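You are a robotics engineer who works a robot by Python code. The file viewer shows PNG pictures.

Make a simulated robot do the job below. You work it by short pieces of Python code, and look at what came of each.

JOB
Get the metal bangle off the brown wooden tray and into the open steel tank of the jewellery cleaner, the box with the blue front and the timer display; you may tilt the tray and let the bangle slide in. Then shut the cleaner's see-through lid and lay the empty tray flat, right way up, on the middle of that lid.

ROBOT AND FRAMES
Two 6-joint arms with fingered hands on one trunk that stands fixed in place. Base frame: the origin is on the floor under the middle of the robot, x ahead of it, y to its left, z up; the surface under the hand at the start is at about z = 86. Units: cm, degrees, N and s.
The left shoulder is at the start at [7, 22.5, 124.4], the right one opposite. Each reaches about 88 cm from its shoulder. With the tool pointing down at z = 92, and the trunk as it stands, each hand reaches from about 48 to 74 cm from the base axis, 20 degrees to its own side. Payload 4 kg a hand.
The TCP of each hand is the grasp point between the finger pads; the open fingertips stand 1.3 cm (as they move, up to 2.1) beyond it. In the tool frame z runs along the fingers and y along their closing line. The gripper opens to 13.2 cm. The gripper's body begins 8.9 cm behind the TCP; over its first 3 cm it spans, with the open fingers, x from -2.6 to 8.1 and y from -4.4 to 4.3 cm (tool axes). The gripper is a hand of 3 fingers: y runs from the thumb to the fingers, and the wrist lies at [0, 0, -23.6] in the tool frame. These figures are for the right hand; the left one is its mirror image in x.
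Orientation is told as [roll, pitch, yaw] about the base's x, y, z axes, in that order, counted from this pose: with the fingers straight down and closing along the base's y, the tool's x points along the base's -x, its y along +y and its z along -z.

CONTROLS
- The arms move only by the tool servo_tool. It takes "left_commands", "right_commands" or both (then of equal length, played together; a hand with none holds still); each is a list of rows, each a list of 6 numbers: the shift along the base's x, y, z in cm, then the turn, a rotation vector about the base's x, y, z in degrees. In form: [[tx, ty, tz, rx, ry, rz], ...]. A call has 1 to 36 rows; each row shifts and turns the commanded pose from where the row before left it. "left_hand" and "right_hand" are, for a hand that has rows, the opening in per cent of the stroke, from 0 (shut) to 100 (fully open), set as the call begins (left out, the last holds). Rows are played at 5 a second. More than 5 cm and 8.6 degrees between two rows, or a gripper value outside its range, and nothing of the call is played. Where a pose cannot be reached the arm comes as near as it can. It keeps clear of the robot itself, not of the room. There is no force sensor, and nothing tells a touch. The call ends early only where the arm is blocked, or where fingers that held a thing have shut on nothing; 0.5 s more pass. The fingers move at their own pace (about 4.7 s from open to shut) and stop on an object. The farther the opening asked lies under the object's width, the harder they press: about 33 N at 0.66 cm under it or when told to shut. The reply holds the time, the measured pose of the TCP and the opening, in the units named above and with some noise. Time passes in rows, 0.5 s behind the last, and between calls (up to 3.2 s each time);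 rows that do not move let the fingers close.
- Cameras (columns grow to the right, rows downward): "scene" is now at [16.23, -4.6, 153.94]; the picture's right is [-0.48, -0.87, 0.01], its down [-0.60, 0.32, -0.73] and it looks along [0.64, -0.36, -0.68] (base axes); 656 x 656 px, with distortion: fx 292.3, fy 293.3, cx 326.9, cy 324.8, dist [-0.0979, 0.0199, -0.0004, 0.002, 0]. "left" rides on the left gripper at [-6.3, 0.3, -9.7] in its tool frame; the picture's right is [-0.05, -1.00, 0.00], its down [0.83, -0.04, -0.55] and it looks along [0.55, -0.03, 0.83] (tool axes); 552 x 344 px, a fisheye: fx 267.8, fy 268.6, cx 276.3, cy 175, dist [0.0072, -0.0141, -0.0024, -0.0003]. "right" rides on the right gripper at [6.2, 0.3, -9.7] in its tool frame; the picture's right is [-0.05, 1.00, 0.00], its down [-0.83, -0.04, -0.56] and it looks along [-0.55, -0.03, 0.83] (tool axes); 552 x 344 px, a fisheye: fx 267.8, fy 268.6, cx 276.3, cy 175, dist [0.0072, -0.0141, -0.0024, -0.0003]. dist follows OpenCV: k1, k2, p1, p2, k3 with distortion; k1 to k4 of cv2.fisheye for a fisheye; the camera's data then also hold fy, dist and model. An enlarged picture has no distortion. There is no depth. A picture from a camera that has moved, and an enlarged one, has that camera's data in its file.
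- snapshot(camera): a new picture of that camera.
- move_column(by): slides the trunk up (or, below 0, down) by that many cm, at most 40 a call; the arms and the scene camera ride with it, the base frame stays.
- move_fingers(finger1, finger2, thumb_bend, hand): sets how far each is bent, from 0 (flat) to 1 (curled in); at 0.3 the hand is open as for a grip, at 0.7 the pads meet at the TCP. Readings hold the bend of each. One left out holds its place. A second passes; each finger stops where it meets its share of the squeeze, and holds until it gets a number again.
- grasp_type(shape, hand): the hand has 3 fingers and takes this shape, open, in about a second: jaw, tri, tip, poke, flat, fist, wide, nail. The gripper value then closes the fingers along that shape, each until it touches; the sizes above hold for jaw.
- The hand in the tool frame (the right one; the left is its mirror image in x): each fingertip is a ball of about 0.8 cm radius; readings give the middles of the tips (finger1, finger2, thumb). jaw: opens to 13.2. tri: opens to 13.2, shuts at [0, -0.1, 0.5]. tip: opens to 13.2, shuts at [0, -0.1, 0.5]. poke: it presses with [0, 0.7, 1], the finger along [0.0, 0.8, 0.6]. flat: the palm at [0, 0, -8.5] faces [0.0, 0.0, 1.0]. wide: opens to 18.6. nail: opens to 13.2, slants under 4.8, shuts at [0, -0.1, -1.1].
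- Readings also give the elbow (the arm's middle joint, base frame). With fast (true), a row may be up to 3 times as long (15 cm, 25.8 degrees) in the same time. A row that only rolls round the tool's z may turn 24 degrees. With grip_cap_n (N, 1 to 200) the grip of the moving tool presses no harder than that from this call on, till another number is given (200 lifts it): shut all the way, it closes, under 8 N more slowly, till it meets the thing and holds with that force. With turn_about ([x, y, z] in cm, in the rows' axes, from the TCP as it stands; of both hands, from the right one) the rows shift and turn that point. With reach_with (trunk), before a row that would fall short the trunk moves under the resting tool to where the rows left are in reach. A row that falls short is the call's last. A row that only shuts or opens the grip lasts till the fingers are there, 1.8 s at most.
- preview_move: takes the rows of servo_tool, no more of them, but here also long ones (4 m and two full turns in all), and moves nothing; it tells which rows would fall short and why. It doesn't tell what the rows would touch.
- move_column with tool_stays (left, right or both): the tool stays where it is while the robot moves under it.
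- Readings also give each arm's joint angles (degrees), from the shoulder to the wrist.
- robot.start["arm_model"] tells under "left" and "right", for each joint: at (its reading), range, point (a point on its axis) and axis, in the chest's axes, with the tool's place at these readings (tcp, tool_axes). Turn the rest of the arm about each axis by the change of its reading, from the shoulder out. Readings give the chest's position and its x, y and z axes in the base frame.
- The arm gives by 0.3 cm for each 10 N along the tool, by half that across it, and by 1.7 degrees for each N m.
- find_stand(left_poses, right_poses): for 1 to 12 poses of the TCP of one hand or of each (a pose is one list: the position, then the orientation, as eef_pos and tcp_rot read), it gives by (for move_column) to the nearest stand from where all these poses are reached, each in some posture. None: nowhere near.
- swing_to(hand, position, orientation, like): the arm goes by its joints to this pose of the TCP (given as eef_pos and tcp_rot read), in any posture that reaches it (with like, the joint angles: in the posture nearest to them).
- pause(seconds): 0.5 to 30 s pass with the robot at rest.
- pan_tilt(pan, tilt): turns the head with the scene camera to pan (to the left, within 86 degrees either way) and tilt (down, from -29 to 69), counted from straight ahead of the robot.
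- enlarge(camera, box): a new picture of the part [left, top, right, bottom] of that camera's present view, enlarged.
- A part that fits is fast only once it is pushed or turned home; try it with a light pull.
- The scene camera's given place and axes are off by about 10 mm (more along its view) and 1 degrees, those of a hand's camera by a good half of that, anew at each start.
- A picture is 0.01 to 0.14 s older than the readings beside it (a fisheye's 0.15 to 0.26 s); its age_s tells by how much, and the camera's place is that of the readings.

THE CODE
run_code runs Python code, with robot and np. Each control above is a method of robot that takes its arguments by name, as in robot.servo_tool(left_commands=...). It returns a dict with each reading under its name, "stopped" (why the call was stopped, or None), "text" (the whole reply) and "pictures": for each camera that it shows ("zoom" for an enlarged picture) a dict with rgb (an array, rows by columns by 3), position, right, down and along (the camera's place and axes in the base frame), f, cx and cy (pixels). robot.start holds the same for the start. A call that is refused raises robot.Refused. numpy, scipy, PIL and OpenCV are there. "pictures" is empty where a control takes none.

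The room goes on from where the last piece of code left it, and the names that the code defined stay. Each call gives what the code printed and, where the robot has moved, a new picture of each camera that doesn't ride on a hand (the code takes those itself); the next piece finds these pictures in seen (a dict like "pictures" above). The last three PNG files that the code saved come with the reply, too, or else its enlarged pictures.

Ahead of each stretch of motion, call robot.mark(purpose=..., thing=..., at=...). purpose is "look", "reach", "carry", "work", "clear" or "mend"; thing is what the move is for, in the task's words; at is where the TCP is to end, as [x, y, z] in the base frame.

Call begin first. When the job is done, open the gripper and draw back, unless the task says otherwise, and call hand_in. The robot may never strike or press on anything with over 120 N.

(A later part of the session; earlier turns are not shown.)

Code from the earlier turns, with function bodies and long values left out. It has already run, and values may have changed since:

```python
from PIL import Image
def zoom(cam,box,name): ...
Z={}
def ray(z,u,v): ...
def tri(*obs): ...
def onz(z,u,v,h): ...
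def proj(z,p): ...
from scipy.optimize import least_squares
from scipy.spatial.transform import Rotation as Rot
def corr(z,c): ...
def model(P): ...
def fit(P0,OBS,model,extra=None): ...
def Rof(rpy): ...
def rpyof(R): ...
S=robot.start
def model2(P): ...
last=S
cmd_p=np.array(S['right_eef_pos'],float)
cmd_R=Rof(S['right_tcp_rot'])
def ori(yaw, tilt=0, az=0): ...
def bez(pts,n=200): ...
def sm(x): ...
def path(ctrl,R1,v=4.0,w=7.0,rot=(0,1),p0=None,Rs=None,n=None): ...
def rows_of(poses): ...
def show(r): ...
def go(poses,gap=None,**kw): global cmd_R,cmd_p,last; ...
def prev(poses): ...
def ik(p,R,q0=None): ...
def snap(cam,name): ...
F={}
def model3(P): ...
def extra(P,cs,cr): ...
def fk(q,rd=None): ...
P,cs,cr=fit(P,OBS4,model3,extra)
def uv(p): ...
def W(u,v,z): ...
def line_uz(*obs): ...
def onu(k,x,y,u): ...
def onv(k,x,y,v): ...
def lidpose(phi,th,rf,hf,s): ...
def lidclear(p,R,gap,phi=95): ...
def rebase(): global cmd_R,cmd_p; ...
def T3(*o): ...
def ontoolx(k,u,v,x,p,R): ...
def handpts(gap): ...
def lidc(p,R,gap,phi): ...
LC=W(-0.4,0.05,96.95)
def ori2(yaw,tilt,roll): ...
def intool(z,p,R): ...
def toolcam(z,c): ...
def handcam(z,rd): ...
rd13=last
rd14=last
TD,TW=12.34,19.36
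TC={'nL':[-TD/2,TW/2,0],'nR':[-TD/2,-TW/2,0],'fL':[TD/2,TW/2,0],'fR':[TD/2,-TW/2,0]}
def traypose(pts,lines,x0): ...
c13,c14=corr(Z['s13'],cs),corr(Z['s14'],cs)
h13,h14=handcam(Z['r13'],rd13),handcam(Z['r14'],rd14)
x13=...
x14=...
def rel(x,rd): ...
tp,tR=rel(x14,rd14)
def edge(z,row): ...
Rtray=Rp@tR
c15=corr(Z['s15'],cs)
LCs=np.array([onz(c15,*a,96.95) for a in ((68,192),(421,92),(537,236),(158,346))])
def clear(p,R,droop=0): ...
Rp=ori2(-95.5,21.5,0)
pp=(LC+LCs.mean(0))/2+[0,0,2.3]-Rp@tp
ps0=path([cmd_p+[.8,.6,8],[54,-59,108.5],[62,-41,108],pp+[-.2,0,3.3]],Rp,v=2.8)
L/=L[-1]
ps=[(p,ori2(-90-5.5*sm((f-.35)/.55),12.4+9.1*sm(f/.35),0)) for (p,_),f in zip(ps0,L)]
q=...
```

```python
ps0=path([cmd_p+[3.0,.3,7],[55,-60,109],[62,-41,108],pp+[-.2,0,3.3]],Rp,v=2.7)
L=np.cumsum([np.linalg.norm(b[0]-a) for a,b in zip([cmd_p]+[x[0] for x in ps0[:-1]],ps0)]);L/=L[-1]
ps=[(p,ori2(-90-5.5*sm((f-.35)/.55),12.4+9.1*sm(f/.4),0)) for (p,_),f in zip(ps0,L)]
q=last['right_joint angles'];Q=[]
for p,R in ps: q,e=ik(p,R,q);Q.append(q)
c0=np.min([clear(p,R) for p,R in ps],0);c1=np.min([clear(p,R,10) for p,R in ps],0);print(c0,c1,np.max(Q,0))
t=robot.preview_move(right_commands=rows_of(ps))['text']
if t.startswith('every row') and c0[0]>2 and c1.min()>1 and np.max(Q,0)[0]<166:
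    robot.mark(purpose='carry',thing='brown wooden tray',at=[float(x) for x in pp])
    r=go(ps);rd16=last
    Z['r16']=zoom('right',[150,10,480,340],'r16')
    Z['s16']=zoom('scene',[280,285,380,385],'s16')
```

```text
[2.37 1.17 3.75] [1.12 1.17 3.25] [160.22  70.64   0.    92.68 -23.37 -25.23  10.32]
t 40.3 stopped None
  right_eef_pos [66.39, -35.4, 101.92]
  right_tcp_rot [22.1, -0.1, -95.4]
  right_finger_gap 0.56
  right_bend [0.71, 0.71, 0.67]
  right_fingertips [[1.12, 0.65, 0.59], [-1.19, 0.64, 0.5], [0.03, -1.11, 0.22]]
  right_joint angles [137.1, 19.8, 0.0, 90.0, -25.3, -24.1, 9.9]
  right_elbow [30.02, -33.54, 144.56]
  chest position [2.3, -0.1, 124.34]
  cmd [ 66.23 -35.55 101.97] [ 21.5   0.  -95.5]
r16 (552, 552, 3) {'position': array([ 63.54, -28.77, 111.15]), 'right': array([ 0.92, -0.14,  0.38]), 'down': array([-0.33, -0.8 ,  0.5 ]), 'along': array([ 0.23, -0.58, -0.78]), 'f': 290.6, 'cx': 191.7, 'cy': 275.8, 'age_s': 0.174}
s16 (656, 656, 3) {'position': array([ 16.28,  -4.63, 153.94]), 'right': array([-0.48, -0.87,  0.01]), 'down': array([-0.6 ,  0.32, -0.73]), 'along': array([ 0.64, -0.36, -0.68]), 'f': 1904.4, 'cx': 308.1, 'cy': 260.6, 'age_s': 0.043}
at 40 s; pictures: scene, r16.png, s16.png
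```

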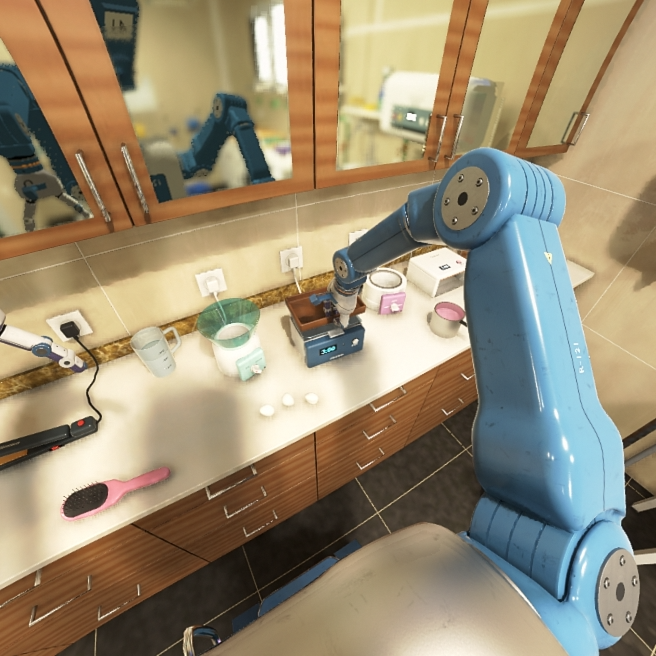

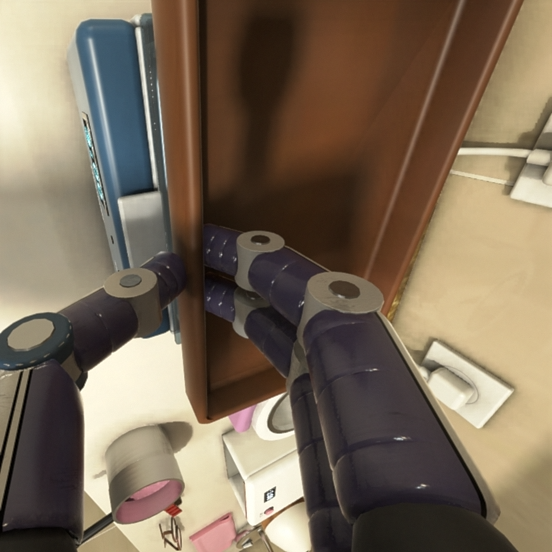

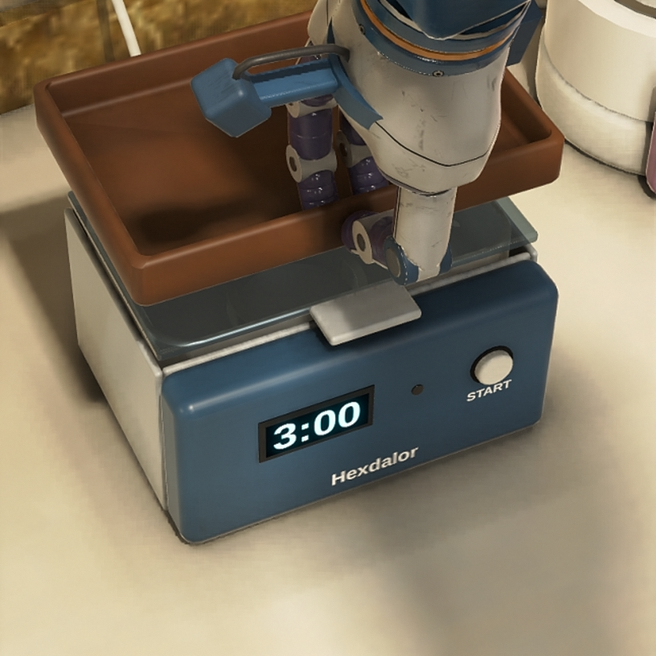

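```python
c16=corr(Z['s16'],cs);h16=handcam(Z['r16'],rd16)
x16=traypose([(c16,'nL',141,262),(c16,'fL',41,88),(c16,'nR',556,139),(h16,'nR',204,419)],[(h16,'nL','nR',189,10),(h16,'fL','fR',512,5),(h16,'fL','fR',385,305),(c16,'fL','fR',290,19)],[72,-36.5,102.3,0,0,-5])
rel(x16,rd16)
p=np.array(rd16['right_eef_pos']);R=Rof(rd16['right_tcp_rot'])
print('by hand',p+R@tp,Rot.from_matrix(R@tR).as_euler('xyz',degrees=True))
print('lid',np.array([onz(c16,*a,96.95) for a in ((68,192),(421,92),(537,236),(158,346))]).mean(0))
print('hand cam: tab tip L',uv(onz(h16,119,198,96.95)),'lid front L',uv(onz(h16,137,16,96.95)),'lid front R',uv(onz(h16,178,343,96.95)),'tray',uv(x16[:3]))
```

```text
tray rim centre [ 72.6  -36.22 102.71] rpy [ 1.39 -0.95 -4.4 ] res [ 1.1  1.6 -1.7  1.   1.3  1.9  1.9  1.5  2.4  3.   1.5 -2.5]
tips in tray frame [array([-5.43,  1.42, -1.04]), array([-5.51, -0.88, -0.9 ]), array([-7.23,  0.36, -1.3 ])] low far edge z 100.61605876532924 low near edge z 100.40379656460802
by hand [ 72.62 -36.31 102.57] [ 1.21 -1.57 -5.19]
lid [ 72.73 -36.5   96.95]
hand cam: tab tip L [-8.44  2.53 96.95] lid front L [-6.59  9.13 96.95] lid front R [-6.19 -8.3  96.95] tray [ -0.41   0.26 102.71]
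at 40 s; pictures: none, as the robot has not moved
```

```python
rebase()
tgt=cmd_p+[0.12,-0.23,0];tgt[2]=98.6
robot.mark(purpose='carry',thing='brown wooden tray',at=[float(x) for x in tgt])
fr=[.12,.36,.6,.79,.91,.98,1];tl=[22,21.6,21.2,20.6,19.6,18.3,17]
ps=[(cmd_p+(tgt-cmd_p)*[min(1,f*1.5),min(1,f*1.5),f],ori2(-95.6,t_,0)) for f,t_ in zip(fr,tl)]
r=go(ps);rd17=last
Z['r17']=zoom('right',[150,10,480,340],'r17')
Z['s17']=zoom('scene',[280,285,380,385],'s17')
```

```text
t 42.2 stopped None
  right_eef_pos [66.34, -35.52, 98.67]
  right_tcp_rot [17.3, 0.1, -95.6]
  right_finger_gap 0.56
  right_bend [0.71, 0.71, 0.67]
  right_fingertips [[1.12, 0.65, 0.59], [-1.19, 0.64, 0.5], [0.03, -1.11, 0.22]]
  right_joint angles [131.1, 18.9, 0.0, 84.3, -18.7, -27.9, 4.4]
  right_elbow [32.14, -32.98, 142.18]
  chest position [2.31, -0.09, 124.34]
  cmd [ 66.51 -35.63  98.6 ] [ 17.    0.  -95.6]
r17 (552, 552, 3) {'position': array([ 64.3 , -29.05, 108.09]), 'right': array([ 0.94, -0.14,  0.3 ]), 'down': array([-0.29, -0.81,  0.52]), 'along': array([ 0.17, -0.57, -0.8 ]), 'f': 290.6, 'cx': 191.7, 'cy': 275.8, 'age_s': 0.159}
s17 (656, 656, 3) {'position': array([ 16.29,  -4.62, 153.94]), 'right': array([-0.48, -0.87,  0.01]), 'down': array([-0.6 ,  0.32, -0.73]), 'along': array([ 0.64, -0.36, -0.68]), 'f': 1904.4, 'cx': 308.1, 'cy': 260.6, 'age_s': 0.028}
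at 42 s; pictures: scene, r17.png, s17.png
```

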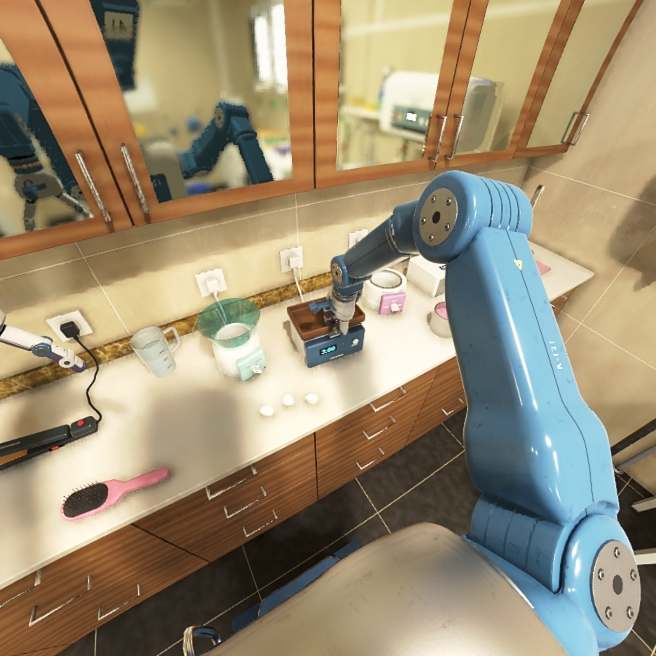

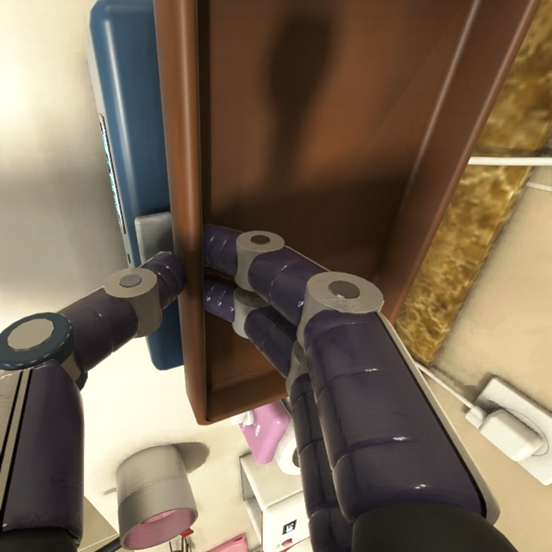

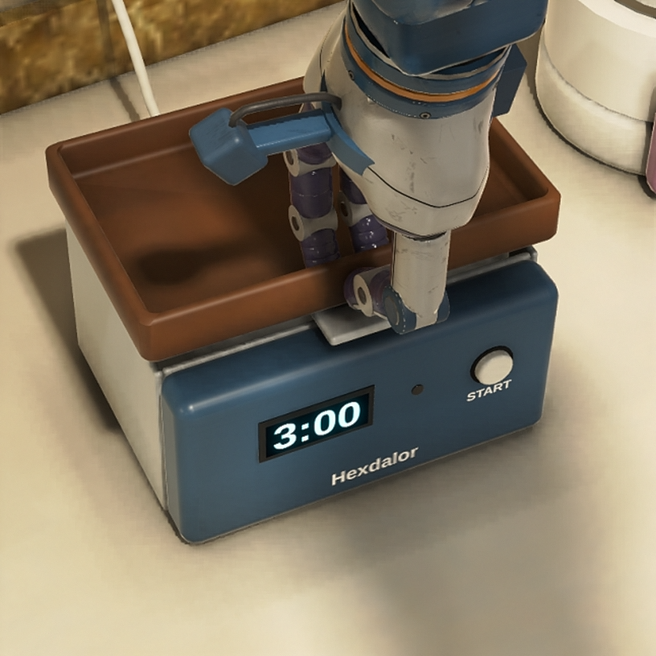

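```python
c17=corr(Z['s17'],cs);h17=handcam(Z['r17'],rd17)
x17=traypose([(c17,'nL',150,319),(c17,'fL',54,149),(c17,'nR',553,197),(h17,'nR',203,420)],[(h17,'nL','nR',187,10),(h17,'fL','fR',537,5),(c17,'fL','fR',290,86)],[72,-36.5,99.3,0,0,-5])
rel(x17,rd17)
if np.linalg.norm(x17[:2]-[72.7,-36.5])<0.5 and x17[2]<99.7:
    rebase()
    robot.mark(purpose='clear',thing='brown wooden tray',at=[56,-32,113])
    ps=[(cmd_p+[0,0,z],cmd_R) for z in (0,0.03,0.15,0.35,0.7)]
    ps+=path([ps[-1][0]+[0,0,6],[63,-34.5,109.5],[56,-32,113]],ori2(-95,12,0),v=3.0,p0=ps[-1][0])
    r=go(ps,gap=3.0)
    Z['s18']=zoom('scene',[280,285,380,385],'s18')
    F['r18']=snap('right','r18')
```

```text
tray rim centre [ 72.51 -36.41  99.3 ] rpy [ 1.7   0.67 -4.67] res [ 0.8  1.2 -2.1  1.1  1.8  2.   1.7  1.6  2.   2.5 -1.1]
tips in tray frame [array([-5.4 ,  1.47, -1.1 ]), array([-5.47, -0.84, -0.96]), array([-7.2 ,  0.4 , -1.26])] low far edge z 97.02213755616708 low near edge z 97.17276345181257
t 46.7 stopped None
  right_eef_pos [55.86, -32.17, 112.94]
  right_tcp_rot [12.3, 0.0, -95.2]
  right_finger_gap 3.02
  right_bend [0.61, 0.61, 0.61]
  right_fingertips [[1.21, 2.36, 0.48], [-1.16, 2.35, 0.5], [-0.01, -2.43, 0.41]]
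  right_joint angles [160.1, 19.6, 0.0, 103.9, -25.5, -44.0, 12.8]
  right_elbow [20.34, -33.22, 151.81]
  chest position [2.27, -0.08, 124.34]
  cmd [ 56. -32. 113.] [ 12.  -0. -95.]
s18 (656, 656, 3) {'position': array([ 16.24,  -4.6 , 153.95]), 'right': array([-0.48, -0.87,  0.01]), 'down': array([-0.6 ,  0.32, -0.73]), 'along': array([ 0.64, -0.36, -0.68]), 'f': 1904.4, 'cx': 308.1, 'cy': 260.6, 'age_s': 0.05}
at 47 s; pictures: scene, s18.png, r18.png
```

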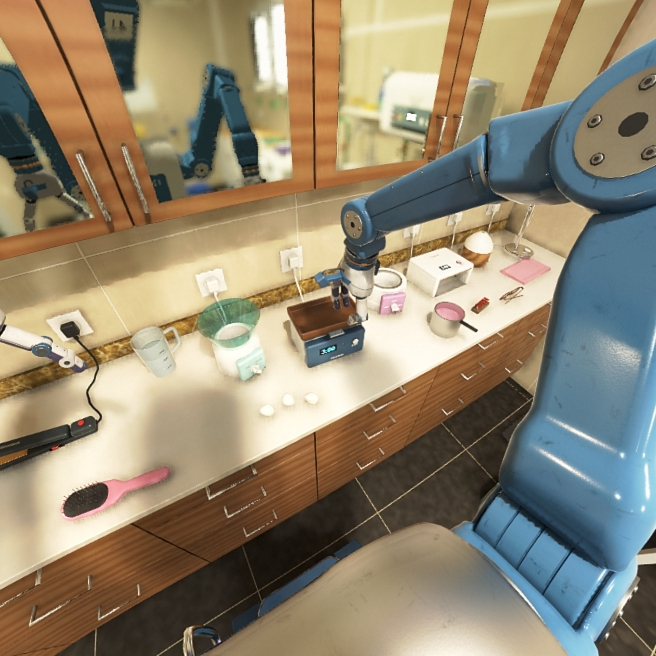

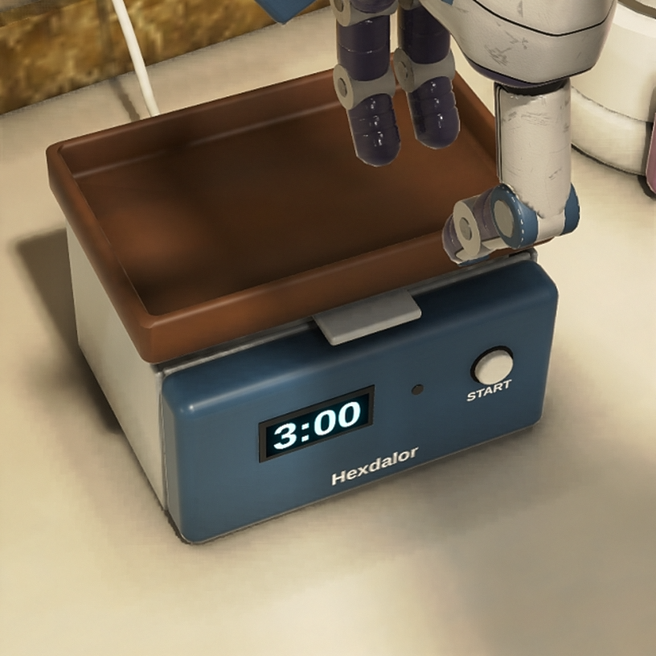

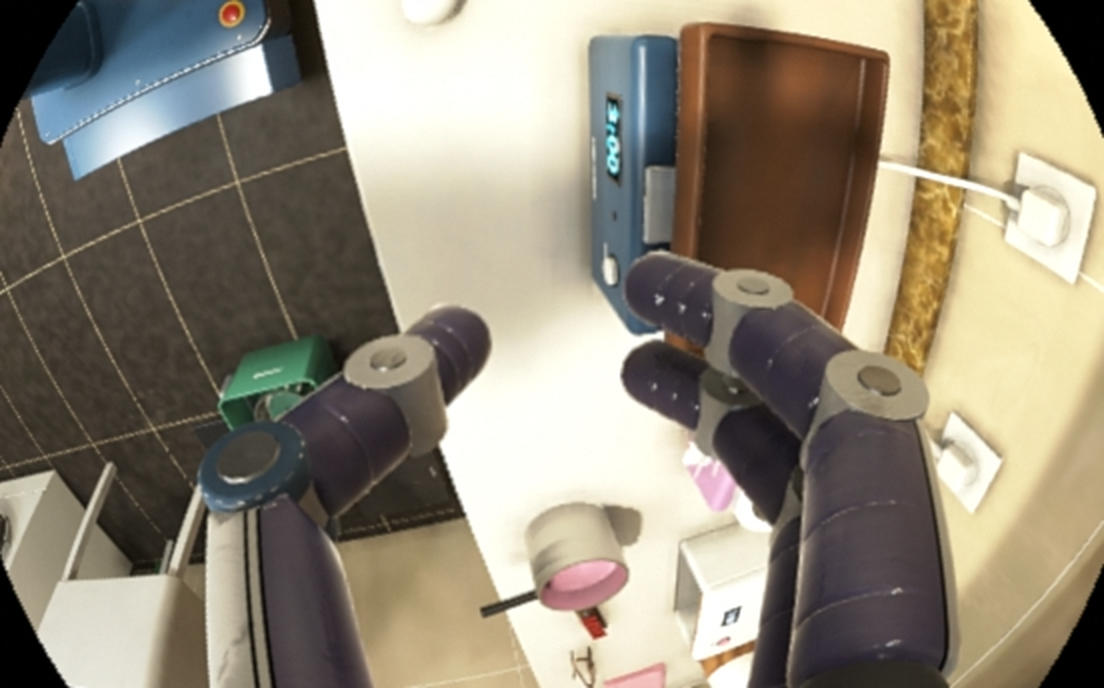

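```python
c18=corr(Z['s18'],cs)
a,b,c=onz(c18,149,322,99.2),onz(c18,54,149,99.2),onz(c18,440,234,99.2)
e=(c-a)/np.linalg.norm(c-a);cen=(a+b)/2+e*TW/2
print('width',np.linalg.norm(a-b),'centre',cen,'lid centre',LCs.mean(0),'yaw',np.degrees(np.arctan2(e[0],-e[1])))
d=np.abs(seen['scene']['rgb'].astype(int)-S['pictures']['scene']['rgb'].astype(int)).sum(2)
Image.fromarray(np.hstack([S['pictures']['scene']['rgb'][220:460,110:500],seen['scene']['rgb'][220:460,110:500]])).resize((1560,480),Image.LANCZOS).save('cmp.png')
```

```text
width 12.331509775394093 centre [ 72.72 -36.62  99.2 ] lid centre [ 72.72 -36.52  96.95] yaw -5.962599845150127
at 47 s; pictures: cmp.png
```

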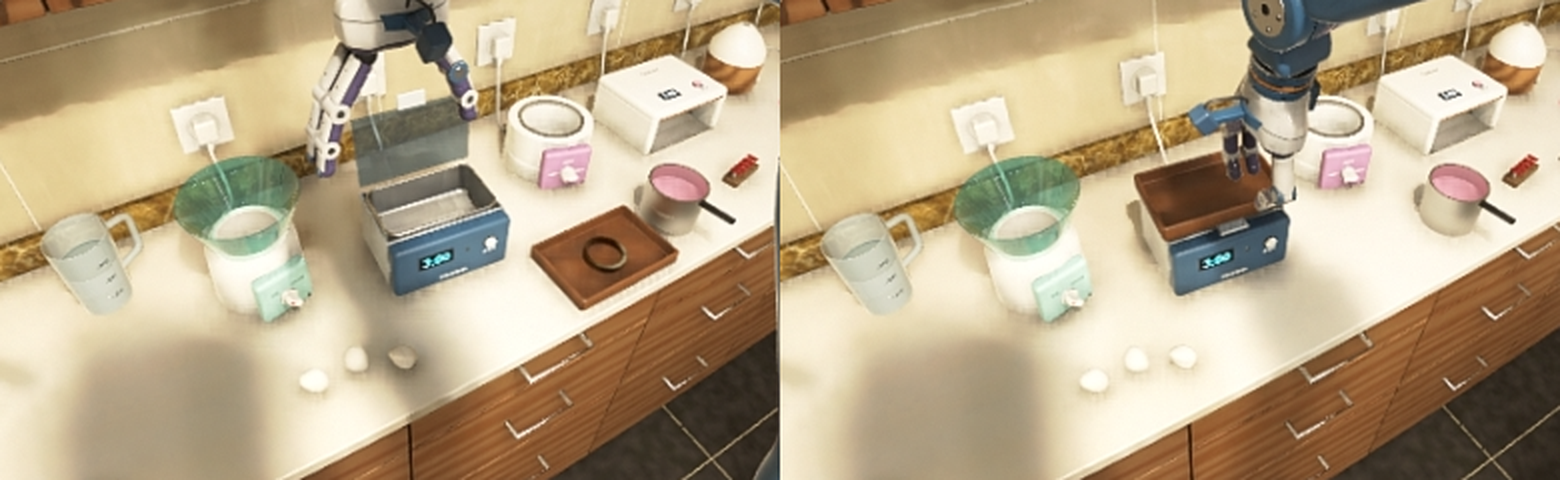

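Request:
hand_in()

```text
Handed in.
```

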